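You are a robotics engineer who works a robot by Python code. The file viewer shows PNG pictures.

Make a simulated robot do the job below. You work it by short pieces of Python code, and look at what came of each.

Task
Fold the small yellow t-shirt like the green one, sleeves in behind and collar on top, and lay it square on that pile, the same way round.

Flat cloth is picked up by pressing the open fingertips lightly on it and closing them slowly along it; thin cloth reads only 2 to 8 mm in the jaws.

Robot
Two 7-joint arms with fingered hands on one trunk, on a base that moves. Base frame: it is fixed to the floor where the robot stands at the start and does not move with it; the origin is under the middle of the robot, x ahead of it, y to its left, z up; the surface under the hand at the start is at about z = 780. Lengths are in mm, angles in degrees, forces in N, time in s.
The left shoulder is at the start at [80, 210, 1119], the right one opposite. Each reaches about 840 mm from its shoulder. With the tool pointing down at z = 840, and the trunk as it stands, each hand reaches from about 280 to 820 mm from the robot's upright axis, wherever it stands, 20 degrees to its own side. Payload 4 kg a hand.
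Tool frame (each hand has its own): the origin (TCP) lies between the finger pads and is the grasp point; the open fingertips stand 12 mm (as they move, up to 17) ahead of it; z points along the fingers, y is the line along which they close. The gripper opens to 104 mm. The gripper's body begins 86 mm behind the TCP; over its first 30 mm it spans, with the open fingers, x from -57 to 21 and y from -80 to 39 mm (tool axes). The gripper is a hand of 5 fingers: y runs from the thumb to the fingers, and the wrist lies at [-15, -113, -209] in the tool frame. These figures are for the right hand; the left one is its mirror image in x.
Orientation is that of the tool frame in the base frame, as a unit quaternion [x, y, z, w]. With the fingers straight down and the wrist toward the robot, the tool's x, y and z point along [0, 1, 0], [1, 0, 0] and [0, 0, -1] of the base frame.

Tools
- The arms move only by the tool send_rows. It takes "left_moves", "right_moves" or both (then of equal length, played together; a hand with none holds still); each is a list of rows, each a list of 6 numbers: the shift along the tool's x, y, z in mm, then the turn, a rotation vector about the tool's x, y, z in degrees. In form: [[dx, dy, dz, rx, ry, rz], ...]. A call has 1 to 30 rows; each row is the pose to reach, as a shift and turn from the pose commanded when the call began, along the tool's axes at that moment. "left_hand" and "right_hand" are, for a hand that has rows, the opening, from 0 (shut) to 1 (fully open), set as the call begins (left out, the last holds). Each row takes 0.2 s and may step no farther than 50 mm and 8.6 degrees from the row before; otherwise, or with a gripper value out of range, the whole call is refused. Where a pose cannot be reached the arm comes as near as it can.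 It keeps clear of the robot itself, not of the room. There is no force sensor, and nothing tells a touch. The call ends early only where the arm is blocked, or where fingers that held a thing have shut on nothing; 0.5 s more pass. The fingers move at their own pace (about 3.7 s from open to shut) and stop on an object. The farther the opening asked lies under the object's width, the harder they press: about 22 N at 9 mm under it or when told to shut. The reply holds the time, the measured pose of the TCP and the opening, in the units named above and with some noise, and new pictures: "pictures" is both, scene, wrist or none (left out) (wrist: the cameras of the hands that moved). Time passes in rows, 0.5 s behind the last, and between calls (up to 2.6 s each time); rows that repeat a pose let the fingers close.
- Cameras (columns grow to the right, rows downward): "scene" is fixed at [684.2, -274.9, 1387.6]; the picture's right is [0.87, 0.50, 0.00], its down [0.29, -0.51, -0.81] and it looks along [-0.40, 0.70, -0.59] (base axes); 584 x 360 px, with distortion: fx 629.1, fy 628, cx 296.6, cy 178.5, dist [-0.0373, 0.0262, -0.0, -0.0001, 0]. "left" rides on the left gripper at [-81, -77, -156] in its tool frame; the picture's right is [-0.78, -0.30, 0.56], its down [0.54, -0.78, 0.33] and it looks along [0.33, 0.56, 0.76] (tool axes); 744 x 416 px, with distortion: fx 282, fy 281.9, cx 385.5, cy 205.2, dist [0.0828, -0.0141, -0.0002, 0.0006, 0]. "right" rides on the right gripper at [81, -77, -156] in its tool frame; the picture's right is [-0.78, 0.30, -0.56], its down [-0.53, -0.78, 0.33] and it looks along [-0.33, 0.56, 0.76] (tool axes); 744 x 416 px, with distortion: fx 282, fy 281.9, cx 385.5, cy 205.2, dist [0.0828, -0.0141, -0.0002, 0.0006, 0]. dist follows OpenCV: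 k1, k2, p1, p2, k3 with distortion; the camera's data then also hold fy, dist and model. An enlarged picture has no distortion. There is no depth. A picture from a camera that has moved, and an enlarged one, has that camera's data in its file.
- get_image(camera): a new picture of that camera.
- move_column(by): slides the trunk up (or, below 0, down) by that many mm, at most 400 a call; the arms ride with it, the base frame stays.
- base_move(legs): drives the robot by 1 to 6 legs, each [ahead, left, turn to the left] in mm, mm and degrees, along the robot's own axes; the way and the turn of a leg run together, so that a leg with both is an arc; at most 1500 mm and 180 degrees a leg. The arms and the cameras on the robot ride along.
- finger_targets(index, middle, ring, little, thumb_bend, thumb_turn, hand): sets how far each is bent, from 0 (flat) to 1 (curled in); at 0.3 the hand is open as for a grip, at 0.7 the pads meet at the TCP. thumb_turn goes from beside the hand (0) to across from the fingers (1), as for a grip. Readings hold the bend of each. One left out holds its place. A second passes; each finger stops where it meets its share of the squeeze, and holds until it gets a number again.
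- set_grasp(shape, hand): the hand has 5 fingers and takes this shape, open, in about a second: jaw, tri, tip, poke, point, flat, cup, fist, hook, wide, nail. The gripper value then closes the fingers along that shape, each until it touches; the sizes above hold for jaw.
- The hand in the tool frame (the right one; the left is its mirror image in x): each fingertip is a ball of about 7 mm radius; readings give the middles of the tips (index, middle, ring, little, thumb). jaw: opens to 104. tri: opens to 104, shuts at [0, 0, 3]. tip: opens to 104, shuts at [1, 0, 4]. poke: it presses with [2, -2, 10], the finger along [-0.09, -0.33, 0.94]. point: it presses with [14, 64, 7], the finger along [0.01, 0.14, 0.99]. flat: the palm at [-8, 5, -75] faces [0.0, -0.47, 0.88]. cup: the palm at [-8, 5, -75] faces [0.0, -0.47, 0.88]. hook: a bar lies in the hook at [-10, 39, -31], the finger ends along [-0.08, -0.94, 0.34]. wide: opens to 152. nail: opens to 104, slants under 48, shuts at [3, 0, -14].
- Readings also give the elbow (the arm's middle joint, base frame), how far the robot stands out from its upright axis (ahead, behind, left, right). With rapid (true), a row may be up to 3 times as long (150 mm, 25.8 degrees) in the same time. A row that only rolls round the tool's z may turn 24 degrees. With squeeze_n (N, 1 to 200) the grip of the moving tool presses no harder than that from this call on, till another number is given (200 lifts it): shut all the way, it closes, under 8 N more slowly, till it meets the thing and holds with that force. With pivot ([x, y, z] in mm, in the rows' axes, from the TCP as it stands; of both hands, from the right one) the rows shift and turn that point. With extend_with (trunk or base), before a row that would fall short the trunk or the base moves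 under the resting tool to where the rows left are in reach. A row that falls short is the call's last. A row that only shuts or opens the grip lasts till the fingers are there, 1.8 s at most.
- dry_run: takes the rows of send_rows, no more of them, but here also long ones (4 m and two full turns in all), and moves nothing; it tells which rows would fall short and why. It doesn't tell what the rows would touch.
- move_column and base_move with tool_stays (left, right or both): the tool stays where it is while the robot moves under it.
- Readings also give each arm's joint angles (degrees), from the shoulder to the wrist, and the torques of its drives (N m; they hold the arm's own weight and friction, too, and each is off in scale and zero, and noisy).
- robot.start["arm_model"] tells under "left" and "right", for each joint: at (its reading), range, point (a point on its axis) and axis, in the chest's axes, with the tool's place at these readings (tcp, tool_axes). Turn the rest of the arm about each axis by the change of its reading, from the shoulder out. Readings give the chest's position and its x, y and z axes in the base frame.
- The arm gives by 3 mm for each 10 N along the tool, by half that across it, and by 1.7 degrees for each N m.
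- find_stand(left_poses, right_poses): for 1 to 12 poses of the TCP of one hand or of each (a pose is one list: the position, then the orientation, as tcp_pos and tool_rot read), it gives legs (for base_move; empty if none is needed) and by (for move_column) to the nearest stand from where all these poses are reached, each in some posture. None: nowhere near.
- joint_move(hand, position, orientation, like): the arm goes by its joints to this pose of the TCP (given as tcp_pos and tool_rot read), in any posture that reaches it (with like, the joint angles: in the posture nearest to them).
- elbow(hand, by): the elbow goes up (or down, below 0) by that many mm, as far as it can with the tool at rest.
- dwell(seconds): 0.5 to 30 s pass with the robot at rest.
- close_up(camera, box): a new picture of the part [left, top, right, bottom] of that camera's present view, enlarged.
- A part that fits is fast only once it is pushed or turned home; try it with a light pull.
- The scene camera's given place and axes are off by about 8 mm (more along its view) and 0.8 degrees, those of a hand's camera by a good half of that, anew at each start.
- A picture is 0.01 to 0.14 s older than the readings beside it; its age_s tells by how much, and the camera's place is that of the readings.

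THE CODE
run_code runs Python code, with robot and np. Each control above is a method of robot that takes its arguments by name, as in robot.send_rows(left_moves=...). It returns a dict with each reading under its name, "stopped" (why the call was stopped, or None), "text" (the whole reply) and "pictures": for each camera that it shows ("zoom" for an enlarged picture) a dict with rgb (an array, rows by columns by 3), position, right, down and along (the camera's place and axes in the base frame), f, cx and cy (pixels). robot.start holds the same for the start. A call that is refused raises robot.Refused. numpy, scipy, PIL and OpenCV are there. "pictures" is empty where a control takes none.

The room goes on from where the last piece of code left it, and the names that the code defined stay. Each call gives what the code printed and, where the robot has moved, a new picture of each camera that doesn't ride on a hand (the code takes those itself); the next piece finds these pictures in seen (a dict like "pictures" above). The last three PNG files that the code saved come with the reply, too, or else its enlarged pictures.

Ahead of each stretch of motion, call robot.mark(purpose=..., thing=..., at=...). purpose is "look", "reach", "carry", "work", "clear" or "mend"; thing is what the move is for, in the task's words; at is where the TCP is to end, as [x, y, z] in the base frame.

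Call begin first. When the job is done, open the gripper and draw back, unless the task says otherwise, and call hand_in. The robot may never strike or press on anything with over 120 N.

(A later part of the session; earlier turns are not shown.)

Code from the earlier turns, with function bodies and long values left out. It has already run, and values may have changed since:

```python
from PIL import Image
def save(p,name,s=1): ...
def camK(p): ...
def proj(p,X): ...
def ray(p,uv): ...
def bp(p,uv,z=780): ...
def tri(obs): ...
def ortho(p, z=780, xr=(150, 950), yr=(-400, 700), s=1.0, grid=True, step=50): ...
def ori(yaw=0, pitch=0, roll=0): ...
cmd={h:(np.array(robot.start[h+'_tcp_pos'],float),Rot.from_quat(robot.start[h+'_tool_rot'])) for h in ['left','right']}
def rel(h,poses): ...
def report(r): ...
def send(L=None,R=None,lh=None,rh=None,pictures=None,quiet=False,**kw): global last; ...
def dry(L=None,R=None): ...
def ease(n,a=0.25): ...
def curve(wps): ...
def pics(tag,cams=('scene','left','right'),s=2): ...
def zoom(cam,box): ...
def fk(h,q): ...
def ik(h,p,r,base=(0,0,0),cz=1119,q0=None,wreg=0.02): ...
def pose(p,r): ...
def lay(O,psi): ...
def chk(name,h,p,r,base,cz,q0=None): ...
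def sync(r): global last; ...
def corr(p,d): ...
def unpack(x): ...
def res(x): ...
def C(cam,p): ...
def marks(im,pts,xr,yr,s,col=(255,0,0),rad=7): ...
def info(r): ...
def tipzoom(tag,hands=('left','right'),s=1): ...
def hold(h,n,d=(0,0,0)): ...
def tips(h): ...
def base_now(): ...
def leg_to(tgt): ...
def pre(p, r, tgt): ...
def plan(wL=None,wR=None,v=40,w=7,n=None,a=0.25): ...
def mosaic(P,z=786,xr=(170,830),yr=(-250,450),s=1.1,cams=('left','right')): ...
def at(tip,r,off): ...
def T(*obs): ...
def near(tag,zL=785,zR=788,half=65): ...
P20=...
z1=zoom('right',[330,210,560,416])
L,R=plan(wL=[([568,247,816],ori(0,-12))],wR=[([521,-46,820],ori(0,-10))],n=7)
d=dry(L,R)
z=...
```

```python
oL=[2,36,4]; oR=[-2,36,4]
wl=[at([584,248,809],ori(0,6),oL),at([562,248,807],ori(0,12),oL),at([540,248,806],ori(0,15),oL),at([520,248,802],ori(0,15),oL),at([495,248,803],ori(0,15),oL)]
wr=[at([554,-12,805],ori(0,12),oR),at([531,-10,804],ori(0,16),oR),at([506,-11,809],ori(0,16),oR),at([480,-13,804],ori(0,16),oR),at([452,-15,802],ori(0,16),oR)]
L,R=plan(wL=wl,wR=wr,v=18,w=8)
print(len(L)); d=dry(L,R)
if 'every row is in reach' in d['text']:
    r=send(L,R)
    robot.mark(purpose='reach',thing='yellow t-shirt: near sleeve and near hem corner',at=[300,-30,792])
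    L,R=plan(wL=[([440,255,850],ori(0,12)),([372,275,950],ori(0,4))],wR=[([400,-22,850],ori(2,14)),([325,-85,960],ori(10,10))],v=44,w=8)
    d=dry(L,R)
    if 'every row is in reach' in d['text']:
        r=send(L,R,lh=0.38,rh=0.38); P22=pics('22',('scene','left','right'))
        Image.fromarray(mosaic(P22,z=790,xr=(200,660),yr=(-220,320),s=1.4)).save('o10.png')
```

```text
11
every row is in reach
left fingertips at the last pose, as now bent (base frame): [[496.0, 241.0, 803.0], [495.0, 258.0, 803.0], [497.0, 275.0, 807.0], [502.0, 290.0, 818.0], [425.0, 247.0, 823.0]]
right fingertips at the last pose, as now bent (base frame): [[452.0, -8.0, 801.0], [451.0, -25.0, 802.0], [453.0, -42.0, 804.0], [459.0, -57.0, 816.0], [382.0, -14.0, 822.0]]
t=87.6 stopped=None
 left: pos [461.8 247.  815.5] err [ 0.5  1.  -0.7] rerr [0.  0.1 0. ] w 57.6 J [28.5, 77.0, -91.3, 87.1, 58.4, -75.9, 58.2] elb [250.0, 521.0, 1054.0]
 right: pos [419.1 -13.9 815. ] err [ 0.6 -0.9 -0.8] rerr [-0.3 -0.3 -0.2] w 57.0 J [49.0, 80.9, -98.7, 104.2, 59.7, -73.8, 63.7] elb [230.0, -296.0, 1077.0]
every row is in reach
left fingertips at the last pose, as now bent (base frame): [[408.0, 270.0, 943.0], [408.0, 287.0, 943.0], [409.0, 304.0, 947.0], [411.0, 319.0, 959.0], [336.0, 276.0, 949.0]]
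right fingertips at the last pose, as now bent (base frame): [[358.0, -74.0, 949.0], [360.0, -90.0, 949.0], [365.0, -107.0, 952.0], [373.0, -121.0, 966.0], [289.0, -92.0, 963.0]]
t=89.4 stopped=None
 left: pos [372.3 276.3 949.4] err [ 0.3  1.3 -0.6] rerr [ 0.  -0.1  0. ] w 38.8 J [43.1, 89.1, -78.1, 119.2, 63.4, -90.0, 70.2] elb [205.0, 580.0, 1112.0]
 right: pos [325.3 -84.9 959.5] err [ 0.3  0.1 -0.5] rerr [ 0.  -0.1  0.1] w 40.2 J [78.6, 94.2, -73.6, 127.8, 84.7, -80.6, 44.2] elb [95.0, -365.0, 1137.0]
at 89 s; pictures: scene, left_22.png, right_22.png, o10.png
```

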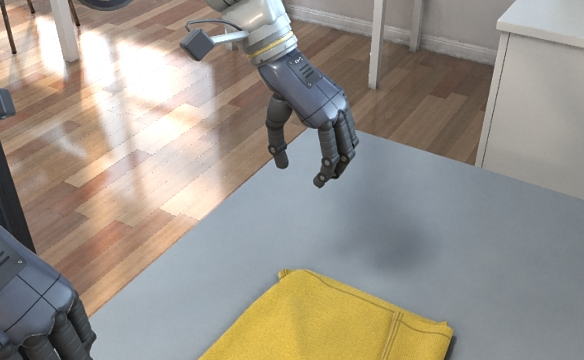

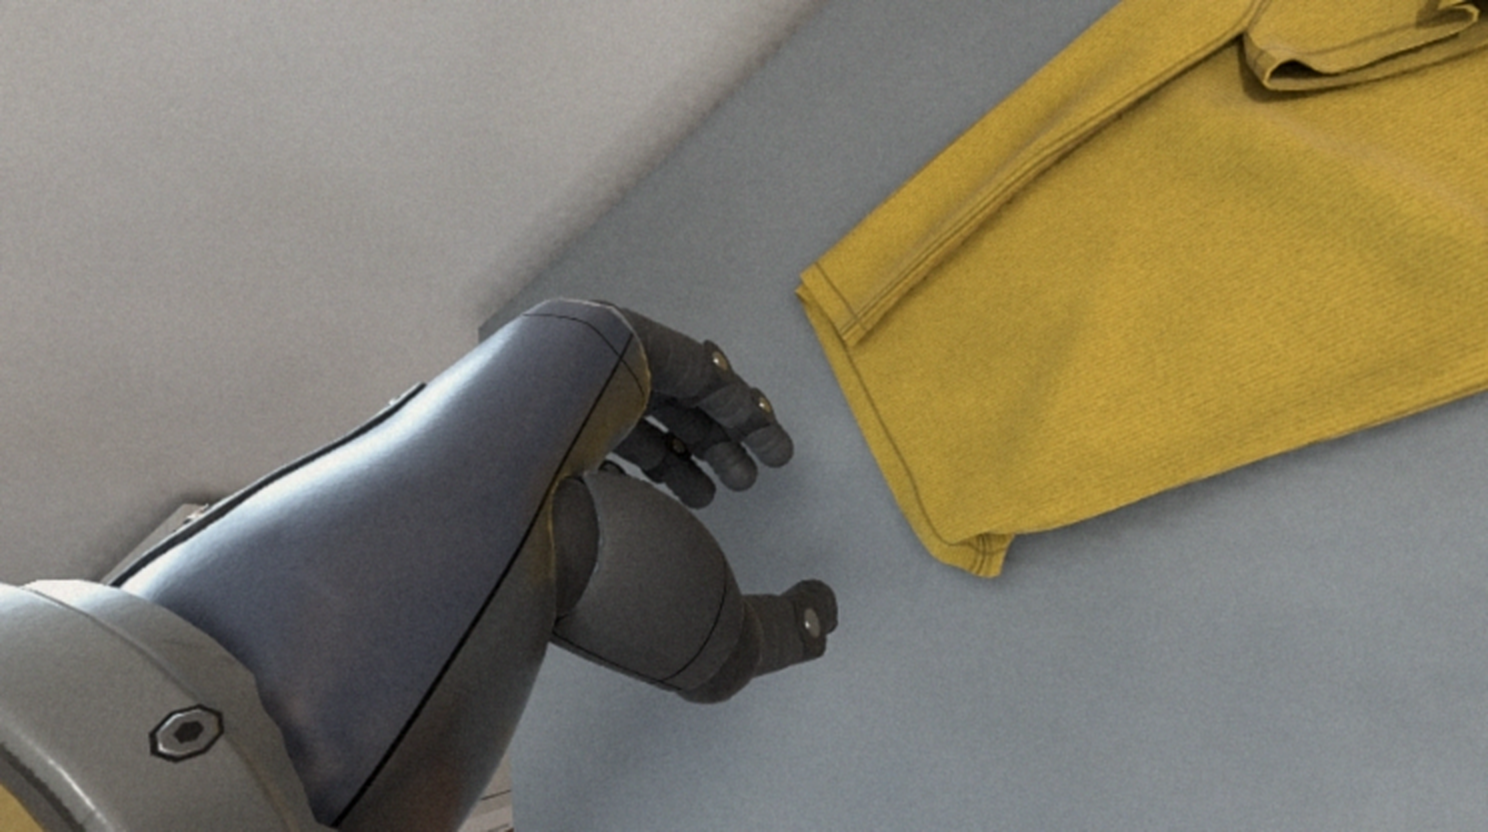

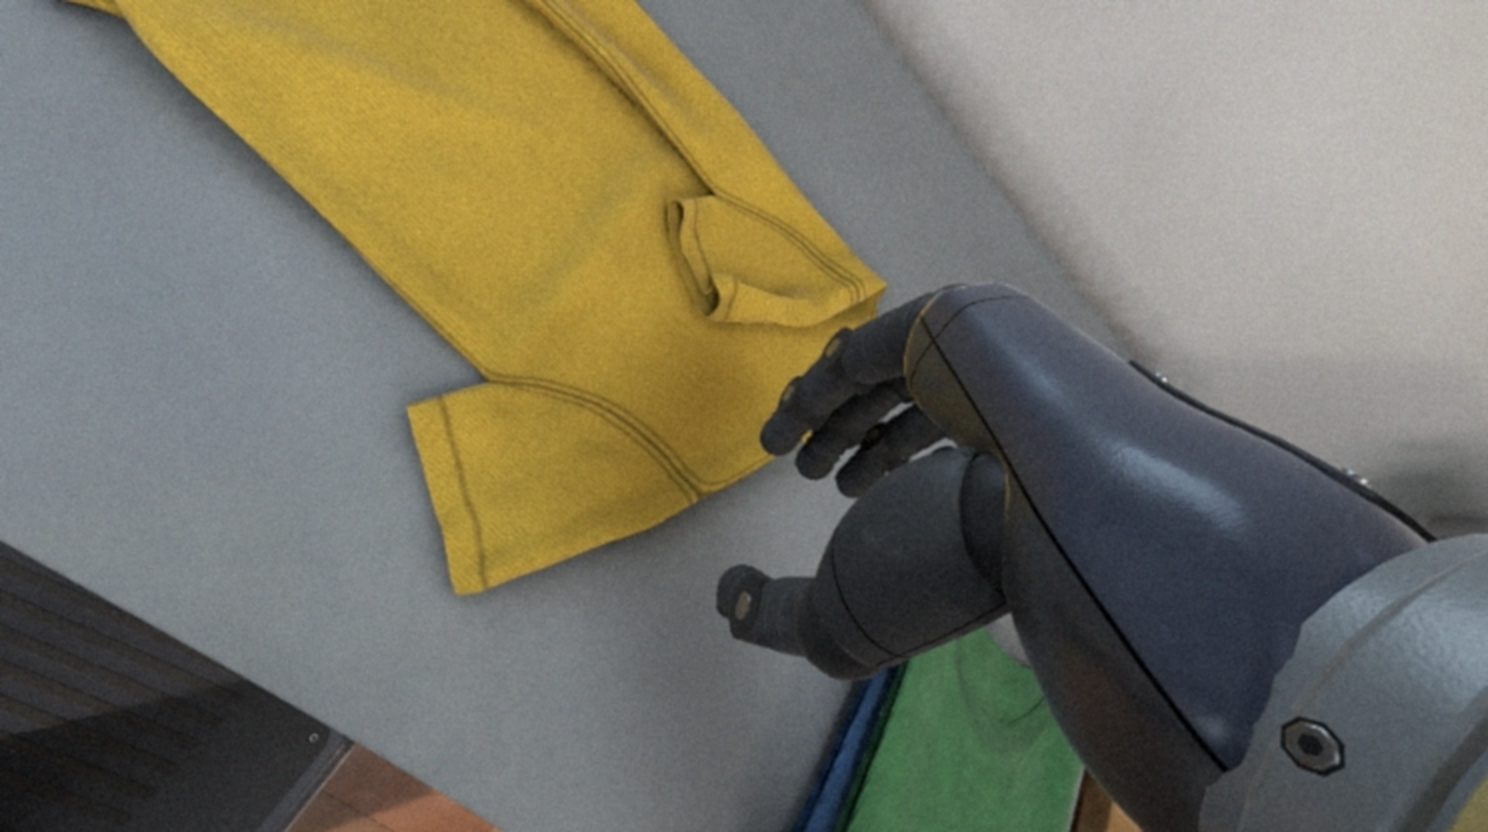

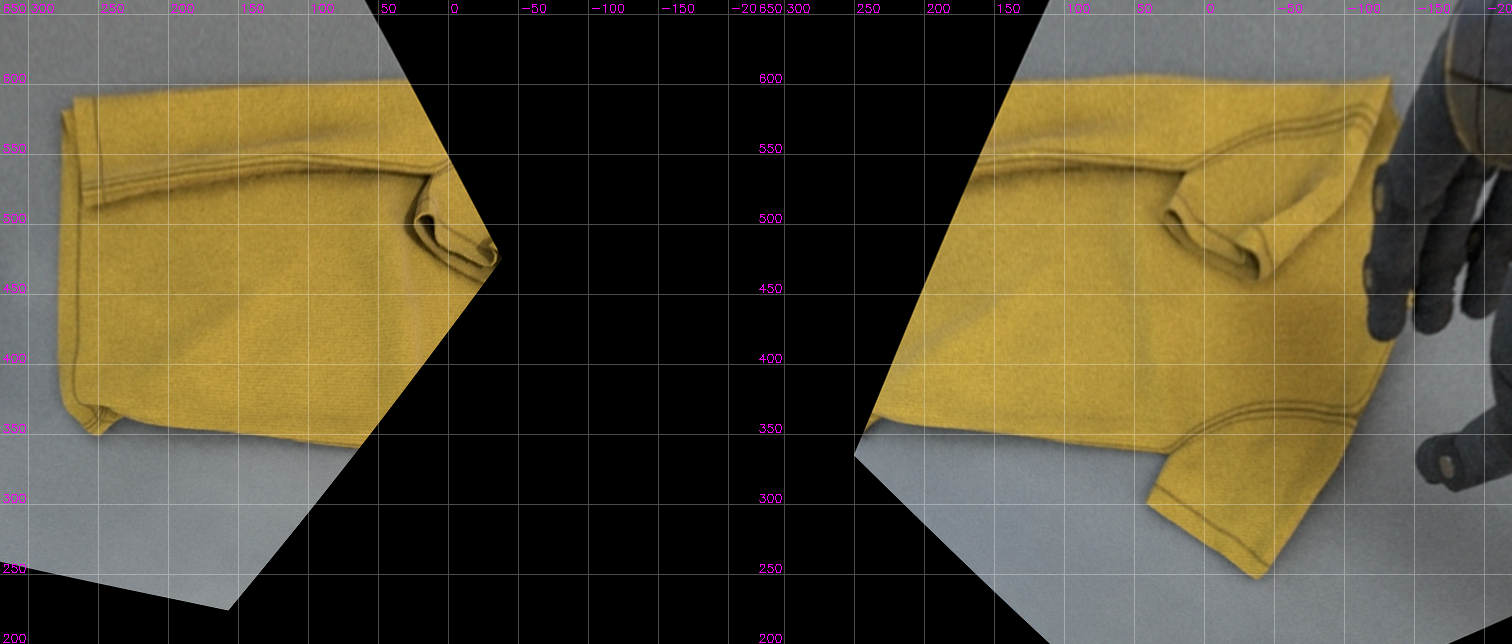

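```python
L,R=plan(wL=[([367,243,838],ori(0,0))],wR=[([292,-18,838],ori(-5,0))],v=40,w=8)
print(len(R)); d=dry(L,R)
if 'every row is in reach' in d['text']:
    r=send(L,R,lh=0.36,rh=0.35); Z23=near('23',788,786); tipzoom('a')
```

```text
5
every row is in reach
left fingertips at the last pose, as now bent (base frame): [[395.0, 238.0, 834.0], [395.0, 255.0, 834.0], [395.0, 271.0, 838.0], [398.0, 287.0, 850.0], [341.0, 244.0, 835.0]]
right fingertips at the last pose, as now bent (base frame): [[320.0, -15.0, 833.0], [318.0, -32.0, 834.0], [317.0, -49.0, 836.0], [317.0, -64.0, 849.0], [264.0, -16.0, 834.0]]
t=91.0 stopped=None
 left: pos [367.1 243.4 837.8] err [ 0.1  0.4 -0.2] rerr [ 0.   0.  -0.1] w 37.6 J [38.1, 76.3, -100.6, 119.9, 36.0, -82.3, 83.3] elb [218.0, 558.0, 1053.0]
 right: pos [292.2 -17.8 837.3] err [ 0.2  0.2 -0.7] rerr [0.  0.2 0.1] w 36.8 J [59.3, 76.0, -113.3, 140.7, 26.3, -89.5, 94.7] elb [186.0, -323.0, 1055.0]
at 91 s; pictures: scene, near_23.png, tip_a.png
```

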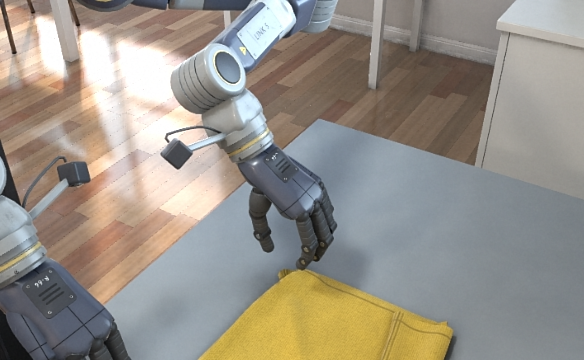

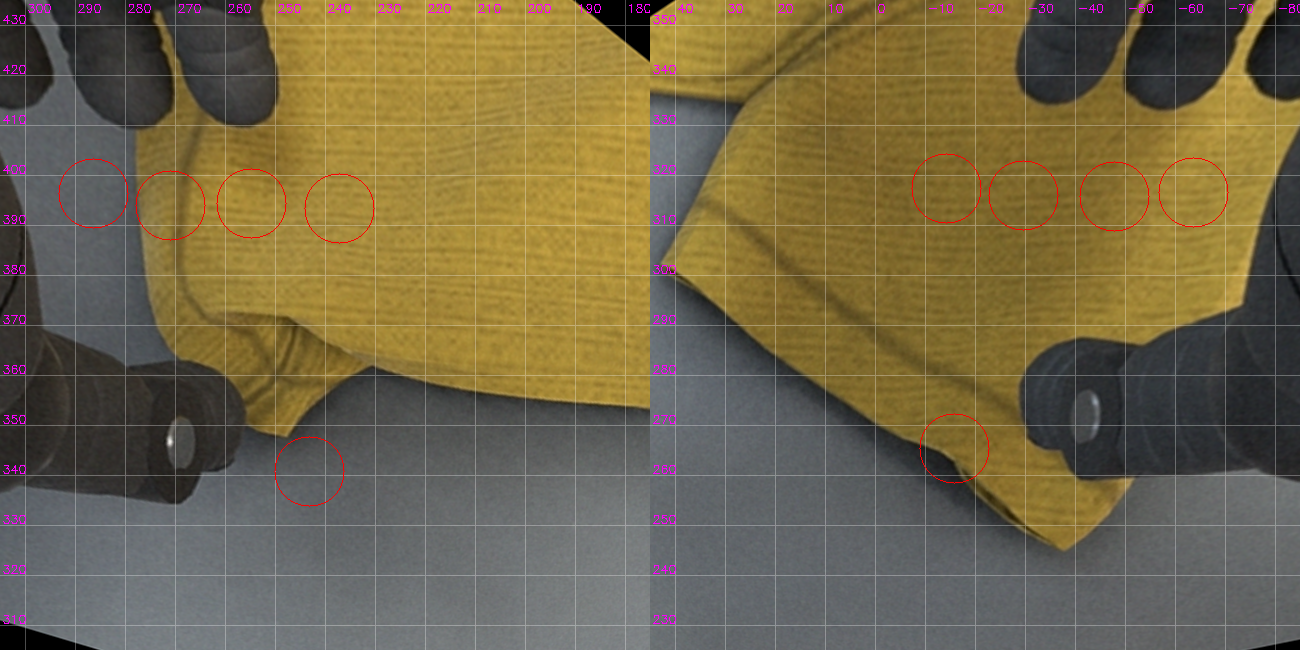

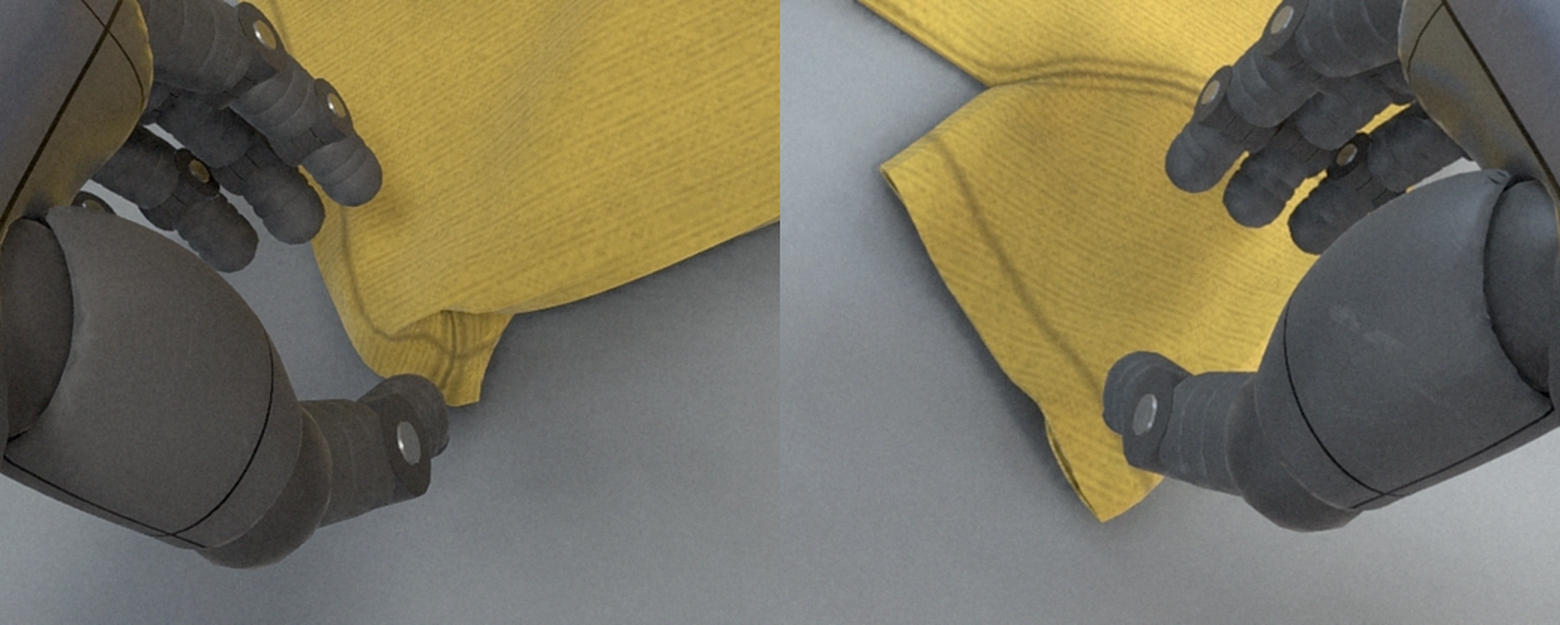

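```python
L,R=plan(wL=[([373,246,791.5],ori(0,0))],wR=[([293,-22,791.5],ori(-5,0))],v=16)
r=send(L,R,lh=0.29,rh=0.32); tipzoom('a')
def slide(h,d,n,m): return [(cmd[h][0]+np.array(d,float)*min(1,(i+1.5)/n),cmd[h][1]) for i in range(m)]
r=send(slide('left',(13,0,-0.3),5.5,6),slide('right',(14,-1,-0.3),5.5,6),lh=0,rh=0)
info(r); tipzoom('b')
```

```text
t=92.3 stopped=None
 left: pos [373.4 246.4 793.1] err [0.4 0.4 1.6] rerr [-0.1 -0.2  0. ] w 30.4 J [39.2, 71.7, -108.1, 115.5, 28.1, -76.4, 84.6] elb [211.0, 557.0, 1033.0]
 right: pos [292.8 -21.9 793.2] err [-0.2  0.1  1.7] rerr [-0.  -0.2  0.1] w 34.4 J [61.6, 72.6, -125.8, 135.8, 14.4, -82.9, 97.4] elb [176.0, -325.0, 1043.0]
t=94.0 stopped=None
 left: pos [387.4 246.8 793.7] err [1.4 0.8 2.5] rerr [-0.1 -0.4  0. ] w 0.0 J [38.7, 72.1, -106.7, 113.0, 29.3, -74.9, 82.9] elb [213.0, 556.0, 1034.0]
 right: pos [308.2 -23.1 793.8] err [ 1.2 -0.1  2.6] rerr [ 0.2 -0.   0.1] w 0.0 J [61.4, 73.5, -122.8, 133.6, 17.4, -80.9, 95.4] elb [177.0, -326.0, 1046.0]
left [0.69, 0.71, 0.72, 0.72, 0.7, 1.0] [[-5.9, 2.4, 4.1], [11.5, 2.9, 4.4], [28.0, -0.3, 0.1], [42.1, 1.0, -12.4], [0.0, -11.6, 4.5]] [0.46, 6.12, 1.04, 1.5, 0.05, -0.03, -0.28]
right [0.7, 0.71, 0.72, 0.72, 0.7, 1.0] [[6.3, 3.6, 4.0], [-10.9, 1.5, 4.0], [-28.1, 0.4, -0.1], [-43.6, 3.1, -11.8], [-1.1, -12.7, 4.5]] [-0.73, 9.79, 0.6, 1.79, 0.52, -0.1, -0.27]
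at 94 s; pictures: scene, tip_a.png, tip_b.png
```

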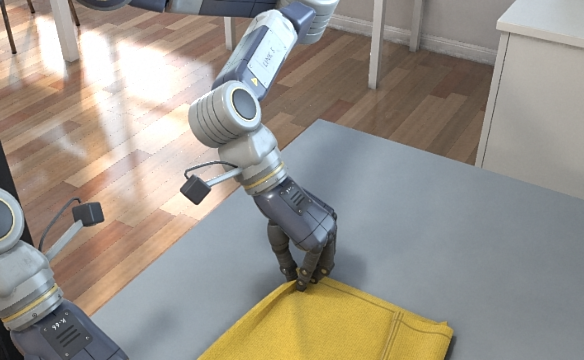

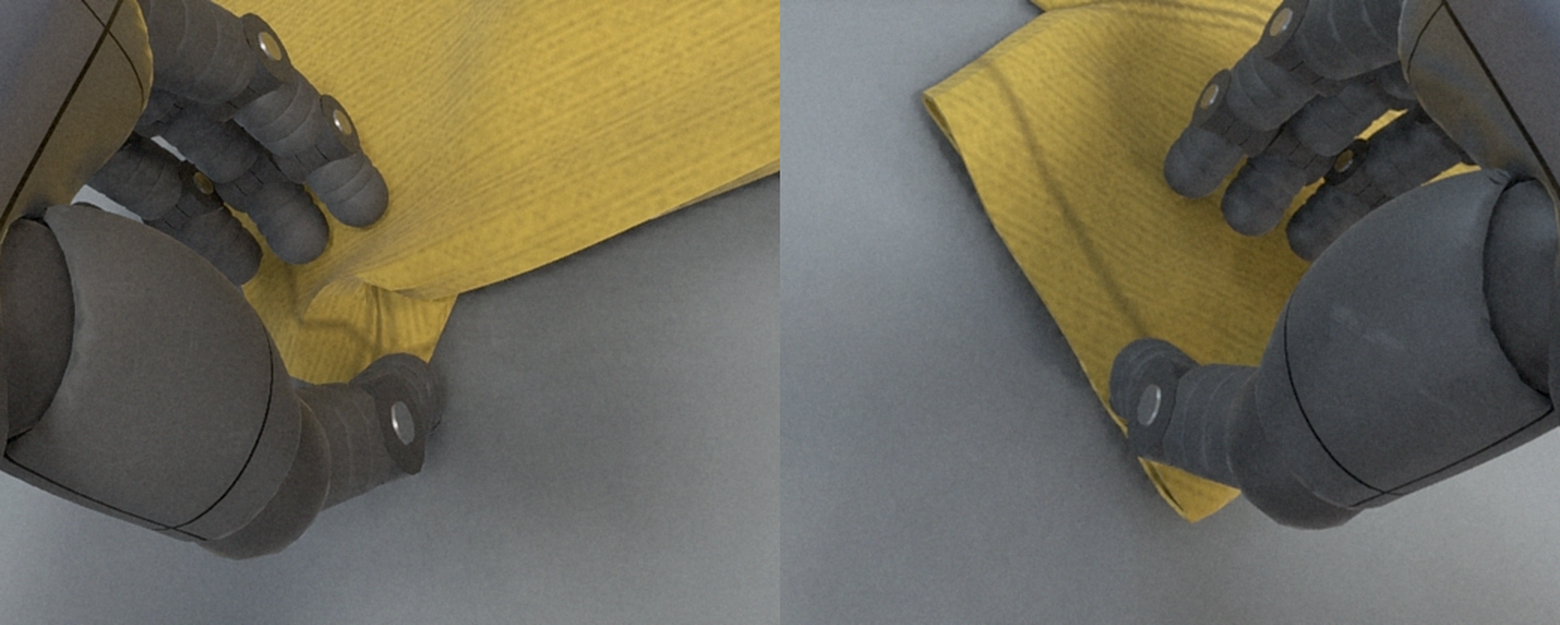

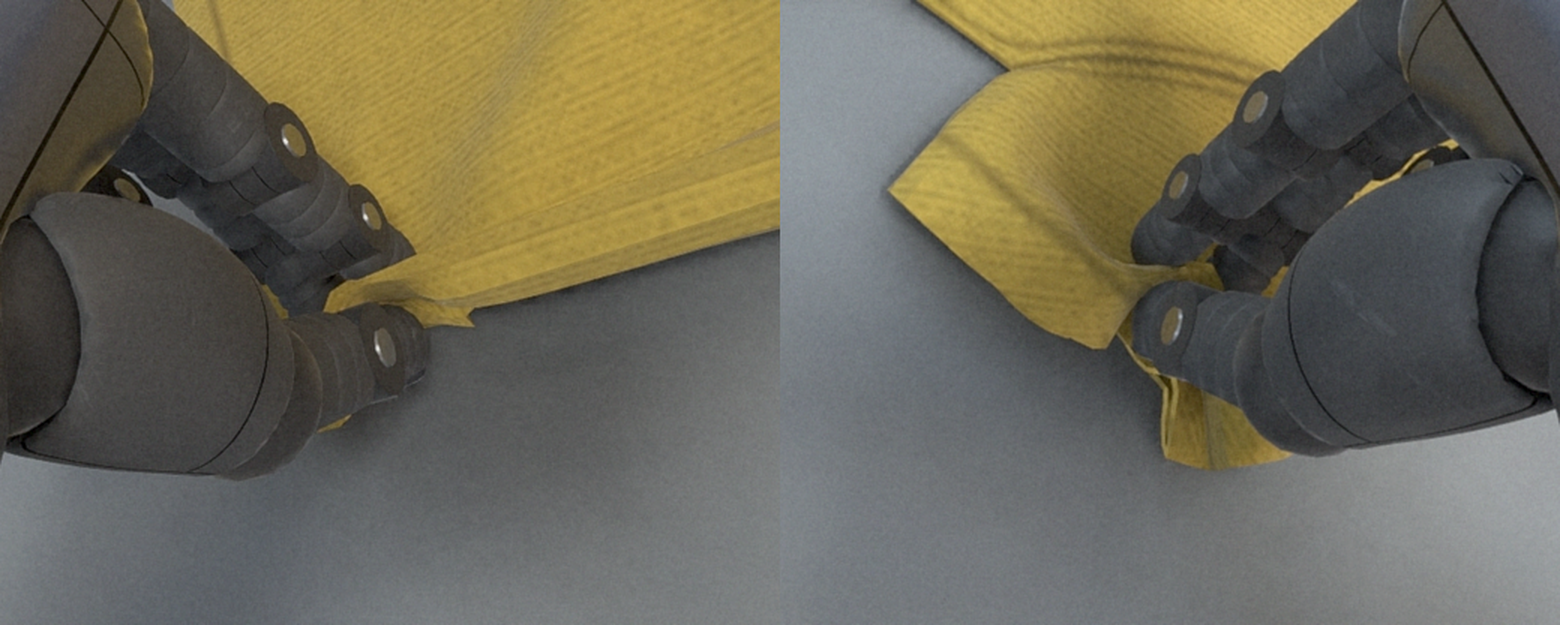

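```python
robot.mark(purpose='work',thing='yellow t-shirt: fold the near side and sleeve in',at=[511,-25,822])
L,R=plan(wL=[([389,247,807],ori(0,3)),([394,248,819],ori(0,10)),([403,248,824],ori(0,18)),([413,248,821],ori(0,27)),([422,248,811],ori(0,35))],
         wR=[([322,-24,832],ori(-4,3)),([360,-25,868],ori(-3,9)),([408,-26,880],ori(-2,16)),([464,-26,862],ori(0,23)),([511,-26,823],ori(0,30))],v=25)
print(len(R)); d=dry(L,R)
if 'every row is in reach' in d['text']:
    r=send(L,R); P24=pics('24',('scene','left','right'))
    Image.fromarray(mosaic(P24,z=793,xr=(330,660),yr=(-200,320),s=1.0,cams=('scene','left','right'))).save('o10.png')
```

```text
13
every row is in reach
left fingertips at the last pose, as now bent (base frame): [[424.0, 243.0, 804.0], [423.0, 259.0, 806.0], [423.0, 276.0, 811.0], [431.0, 292.0, 820.0], [413.0, 248.0, 813.0]]
right fingertips at the last pose, as now bent (base frame): [[513.0, -21.0, 817.0], [512.0, -38.0, 818.0], [511.0, -55.0, 822.0], [519.0, -70.0, 832.0], [502.0, -28.0, 824.0]]
t=97.5 stopped=None
 left: pos [422.5 248.5 810.1] err [ 0.5  0.5 -0.9] rerr [0.  0.2 0. ] w 0.0 J [24.0, 78.6, -90.4, 75.8, 77.6, -85.6, 48.8] elb [264.0, 502.0, 1061.0]
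 right: pos [511.  -25.9 822. ] err [ 0.   0.1 -1. ] rerr [ 0.1 -0.1  0.1] w 0.0 J [33.2, 82.8, -91.7, 66.1, 79.8, -79.7, 37.0] elb [285.0, -236.0, 1083.0]
at 98 s; pictures: scene, left_24.png, right_24.png, o10.png
```

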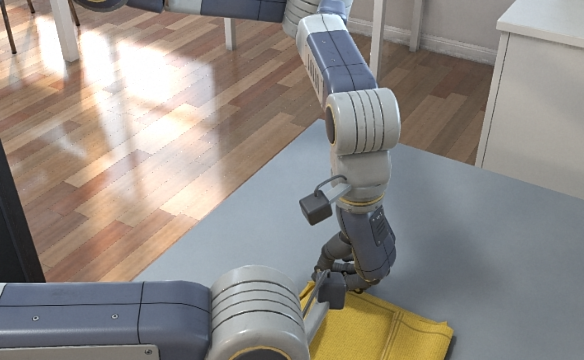

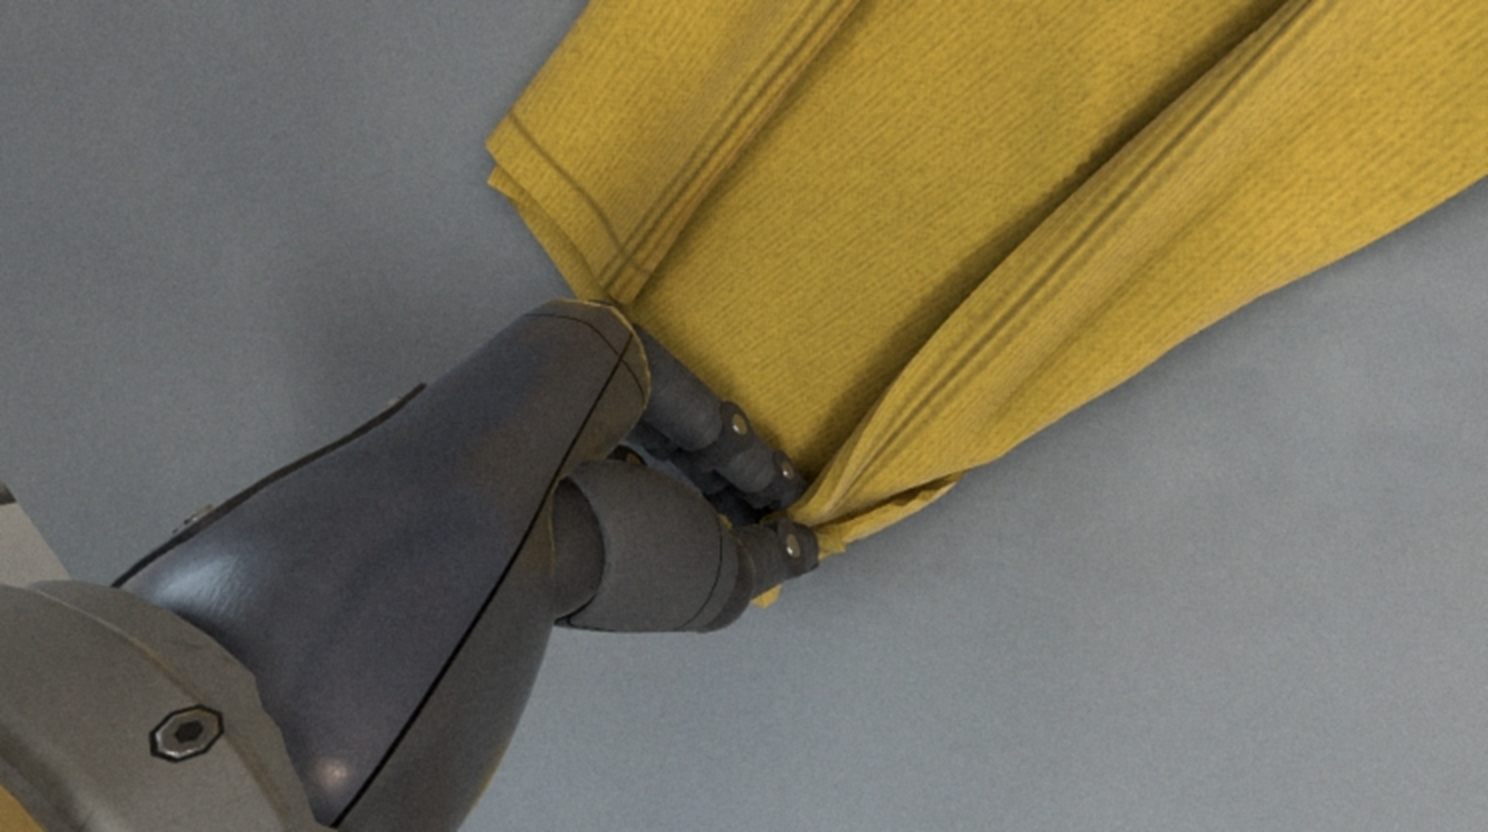

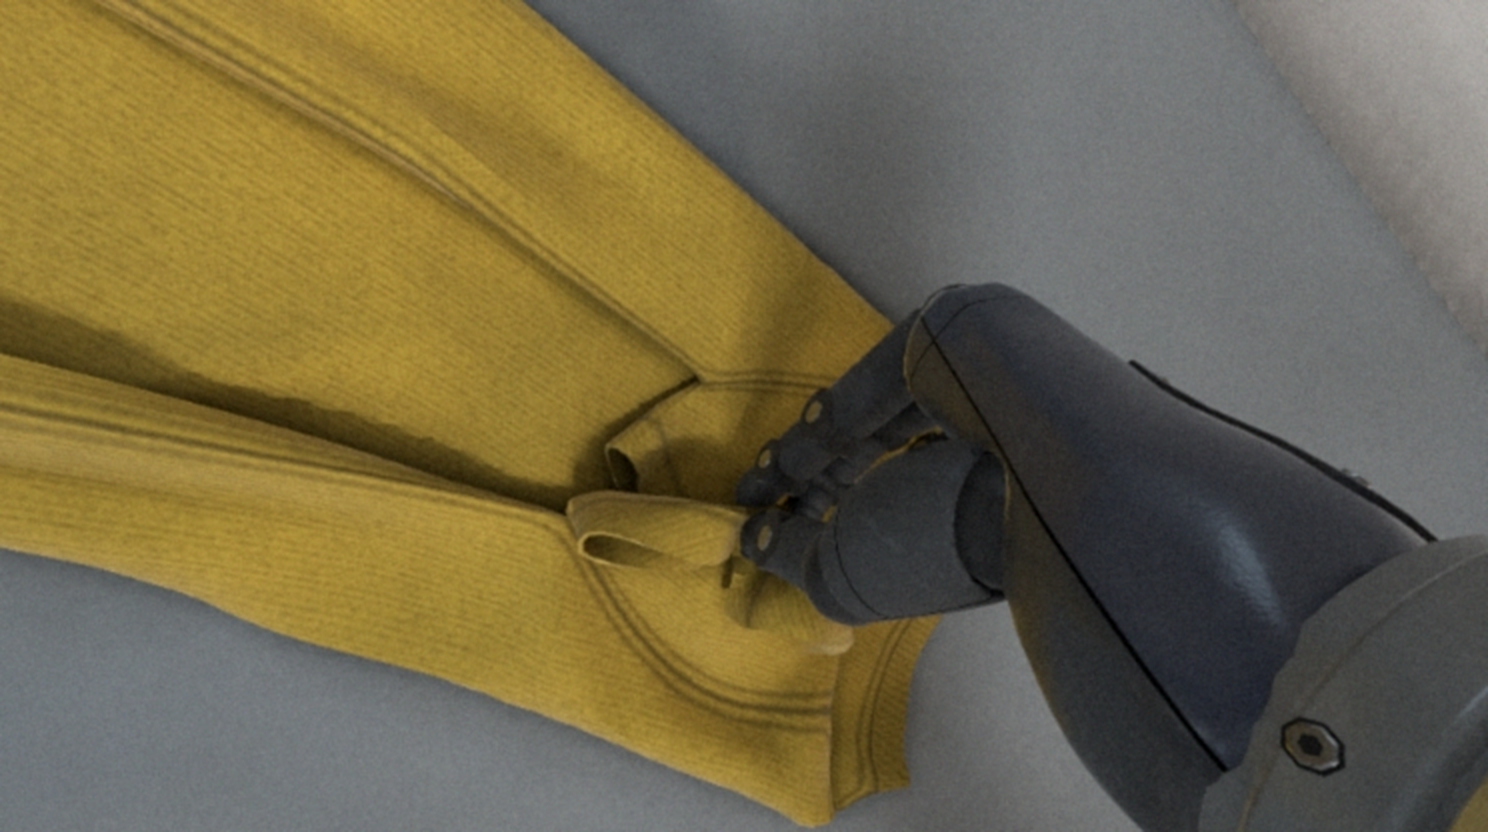

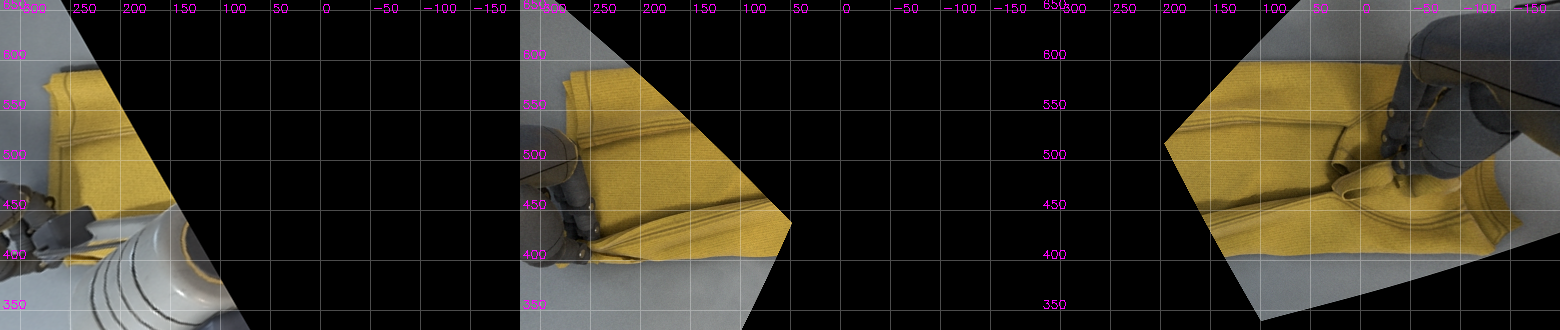

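```python
z1=zoom('right',[300,230,560,416]); save(z1,'z1.png',2)
a=ortho(C('right',P24['right']),784,(380,640),(-200,100),2.5,step=25); b=ortho(C('right',P22['right']),784,(330,640),(-200,100),2.5,step=25)[:650]
c=ortho(C('right',P20['right']),784,(380,640),(-200,100),2.5,step=25)
Image.fromarray(np.hstack([a,b])).save('o3.png')
print(T(('right',P24['right'],(700,379)),('right',P22['right'],(715,193))))
```

```text
(array([533.9,  13.7, 795.4]), [0.8, 0.8])
at 98 s; pictures: z1.png, o3.png
```

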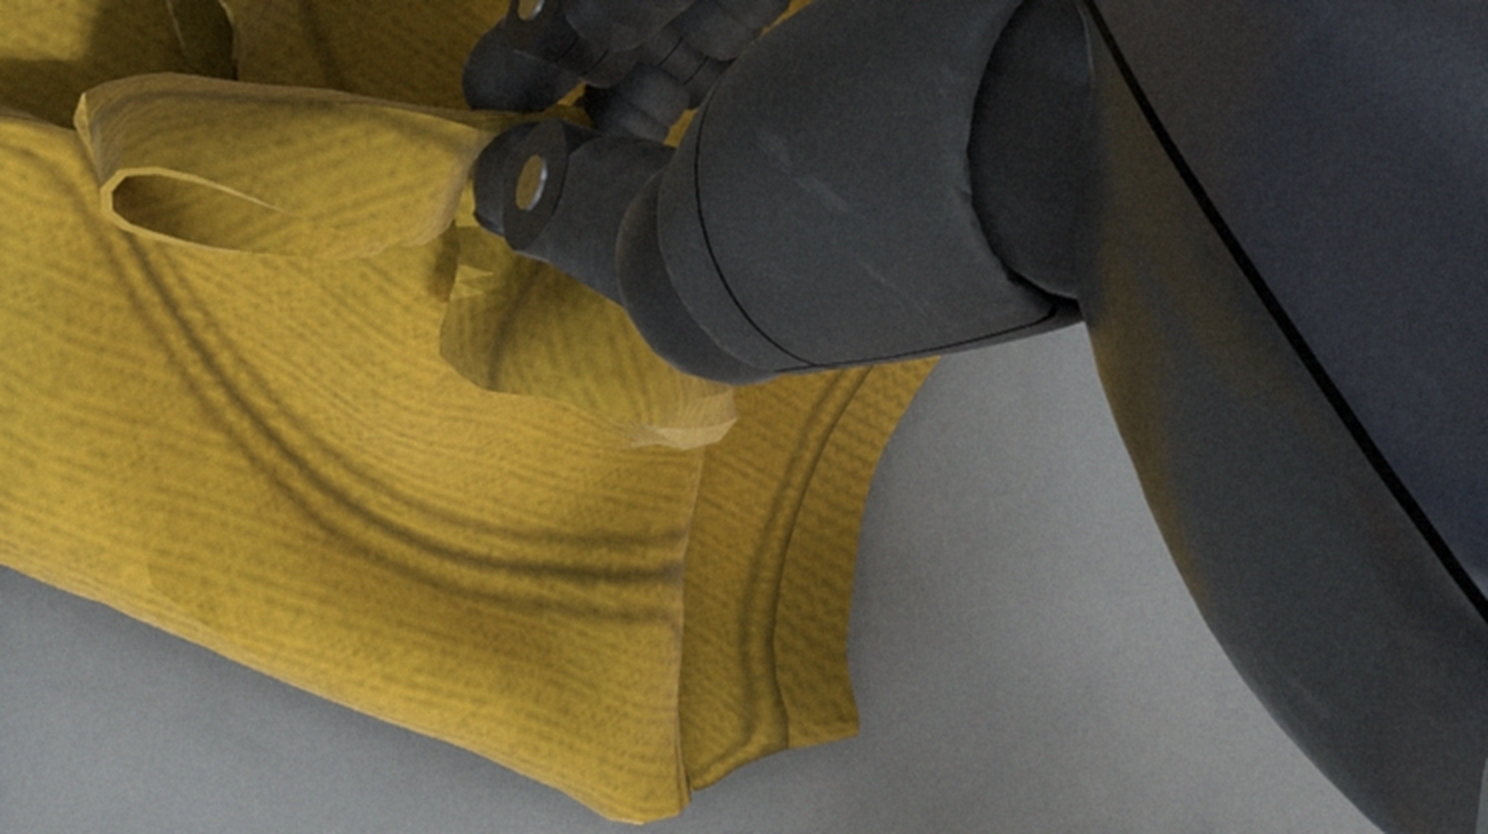

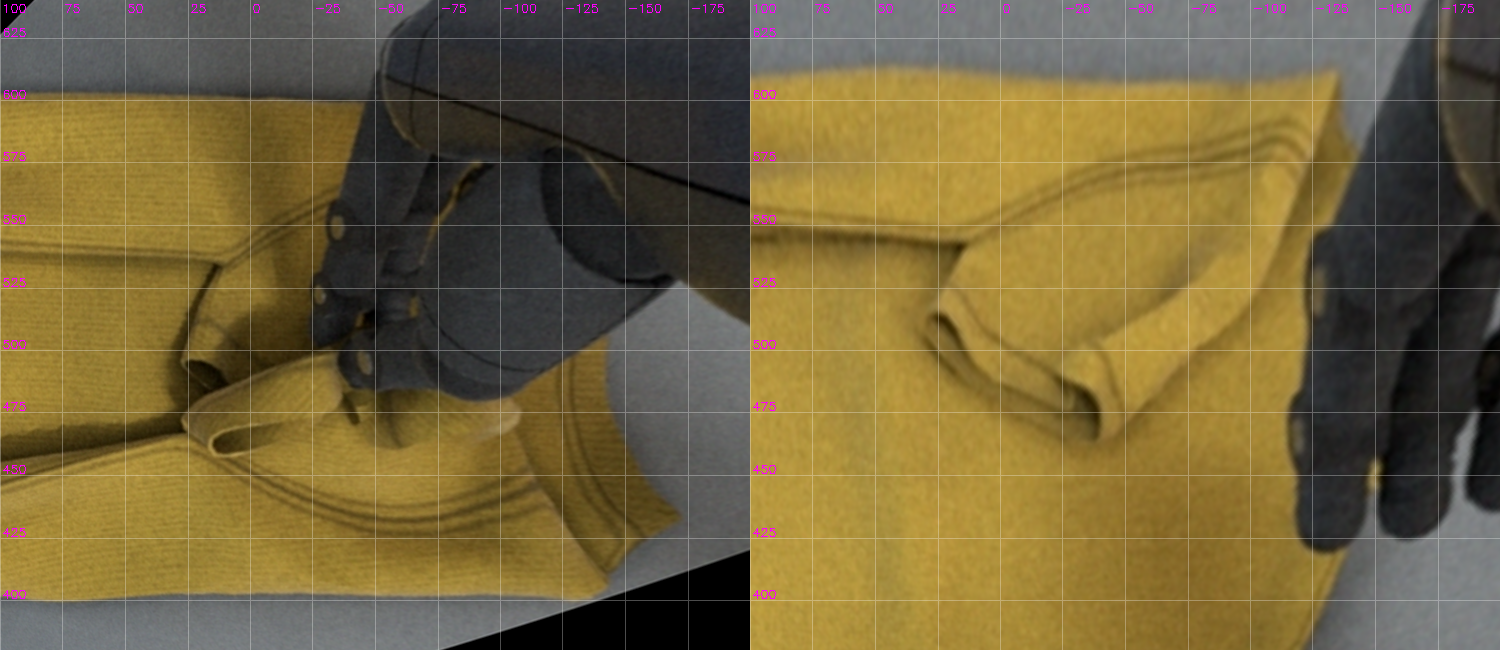

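```python
L,R=plan(wL=[([443,249,811],ori(0,35))],wR=[([523,-26,824],ori(0,30))],n=3)
r=send(L,R)
L,R=plan(wL=[([445,249,817],ori(0,12))],wR=[([525,-26,829],ori(0,10))],n=7)
r=send(L,R,lh=0.55,rh=0.55); P25=pics('25',('left','right')); Z25=near('25',803,812,75)
print(tips('left').round(0),tips('right').round(0))
```

```text
t=98.7 stopped=None
 left: pos [443.  249.4 810.7] err [ 0.   0.4 -0.3] rerr [0.  0.1 0. ] w 0.0 J [21.7, 78.8, -89.3, 70.2, 77.8, -85.4, 45.5] elb [271.0, 492.0, 1062.0]
 right: pos [523.2 -26.4 822.8] err [ 0.2 -0.4 -1.2] rerr [ 0.1 -0.1  0.1] w 0.0 J [31.4, 82.8, -91.1, 62.4, 80.0, -79.7, 35.0] elb [290.0, -228.0, 1083.0]
t=100.7 stopped=None
 left: pos [445.8 249.8 817. ] err [0.8 0.8 0. ] rerr [-0.1 -0.1 -0.2] w 56.6 J [31.7, 79.3, -95.4, 94.2, 56.3, -73.4, 64.3] elb [243.0, 535.0, 1066.0]
 right: pos [525.1 -26.  827.9] err [ 0.1  0.  -1.1] rerr [0.  0.1 0.2] w 56.8 J [42.2, 83.0, -95.6, 84.9, 62.1, -65.9, 52.4] elb [257.0, -272.0, 1085.0]
[[480. 244. 806.]
 [480. 261. 805.]
 [481. 277. 810.]
 [485. 293. 821.]
 [410. 250. 821.]] [[560. -20. 818.]
 [560. -37. 818.]
 [561. -53. 820.]
 [565. -69. 833.]
 [489. -26. 832.]]
at 101 s; pictures: scene, left_25.png, right_25.png, near_25.png
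```

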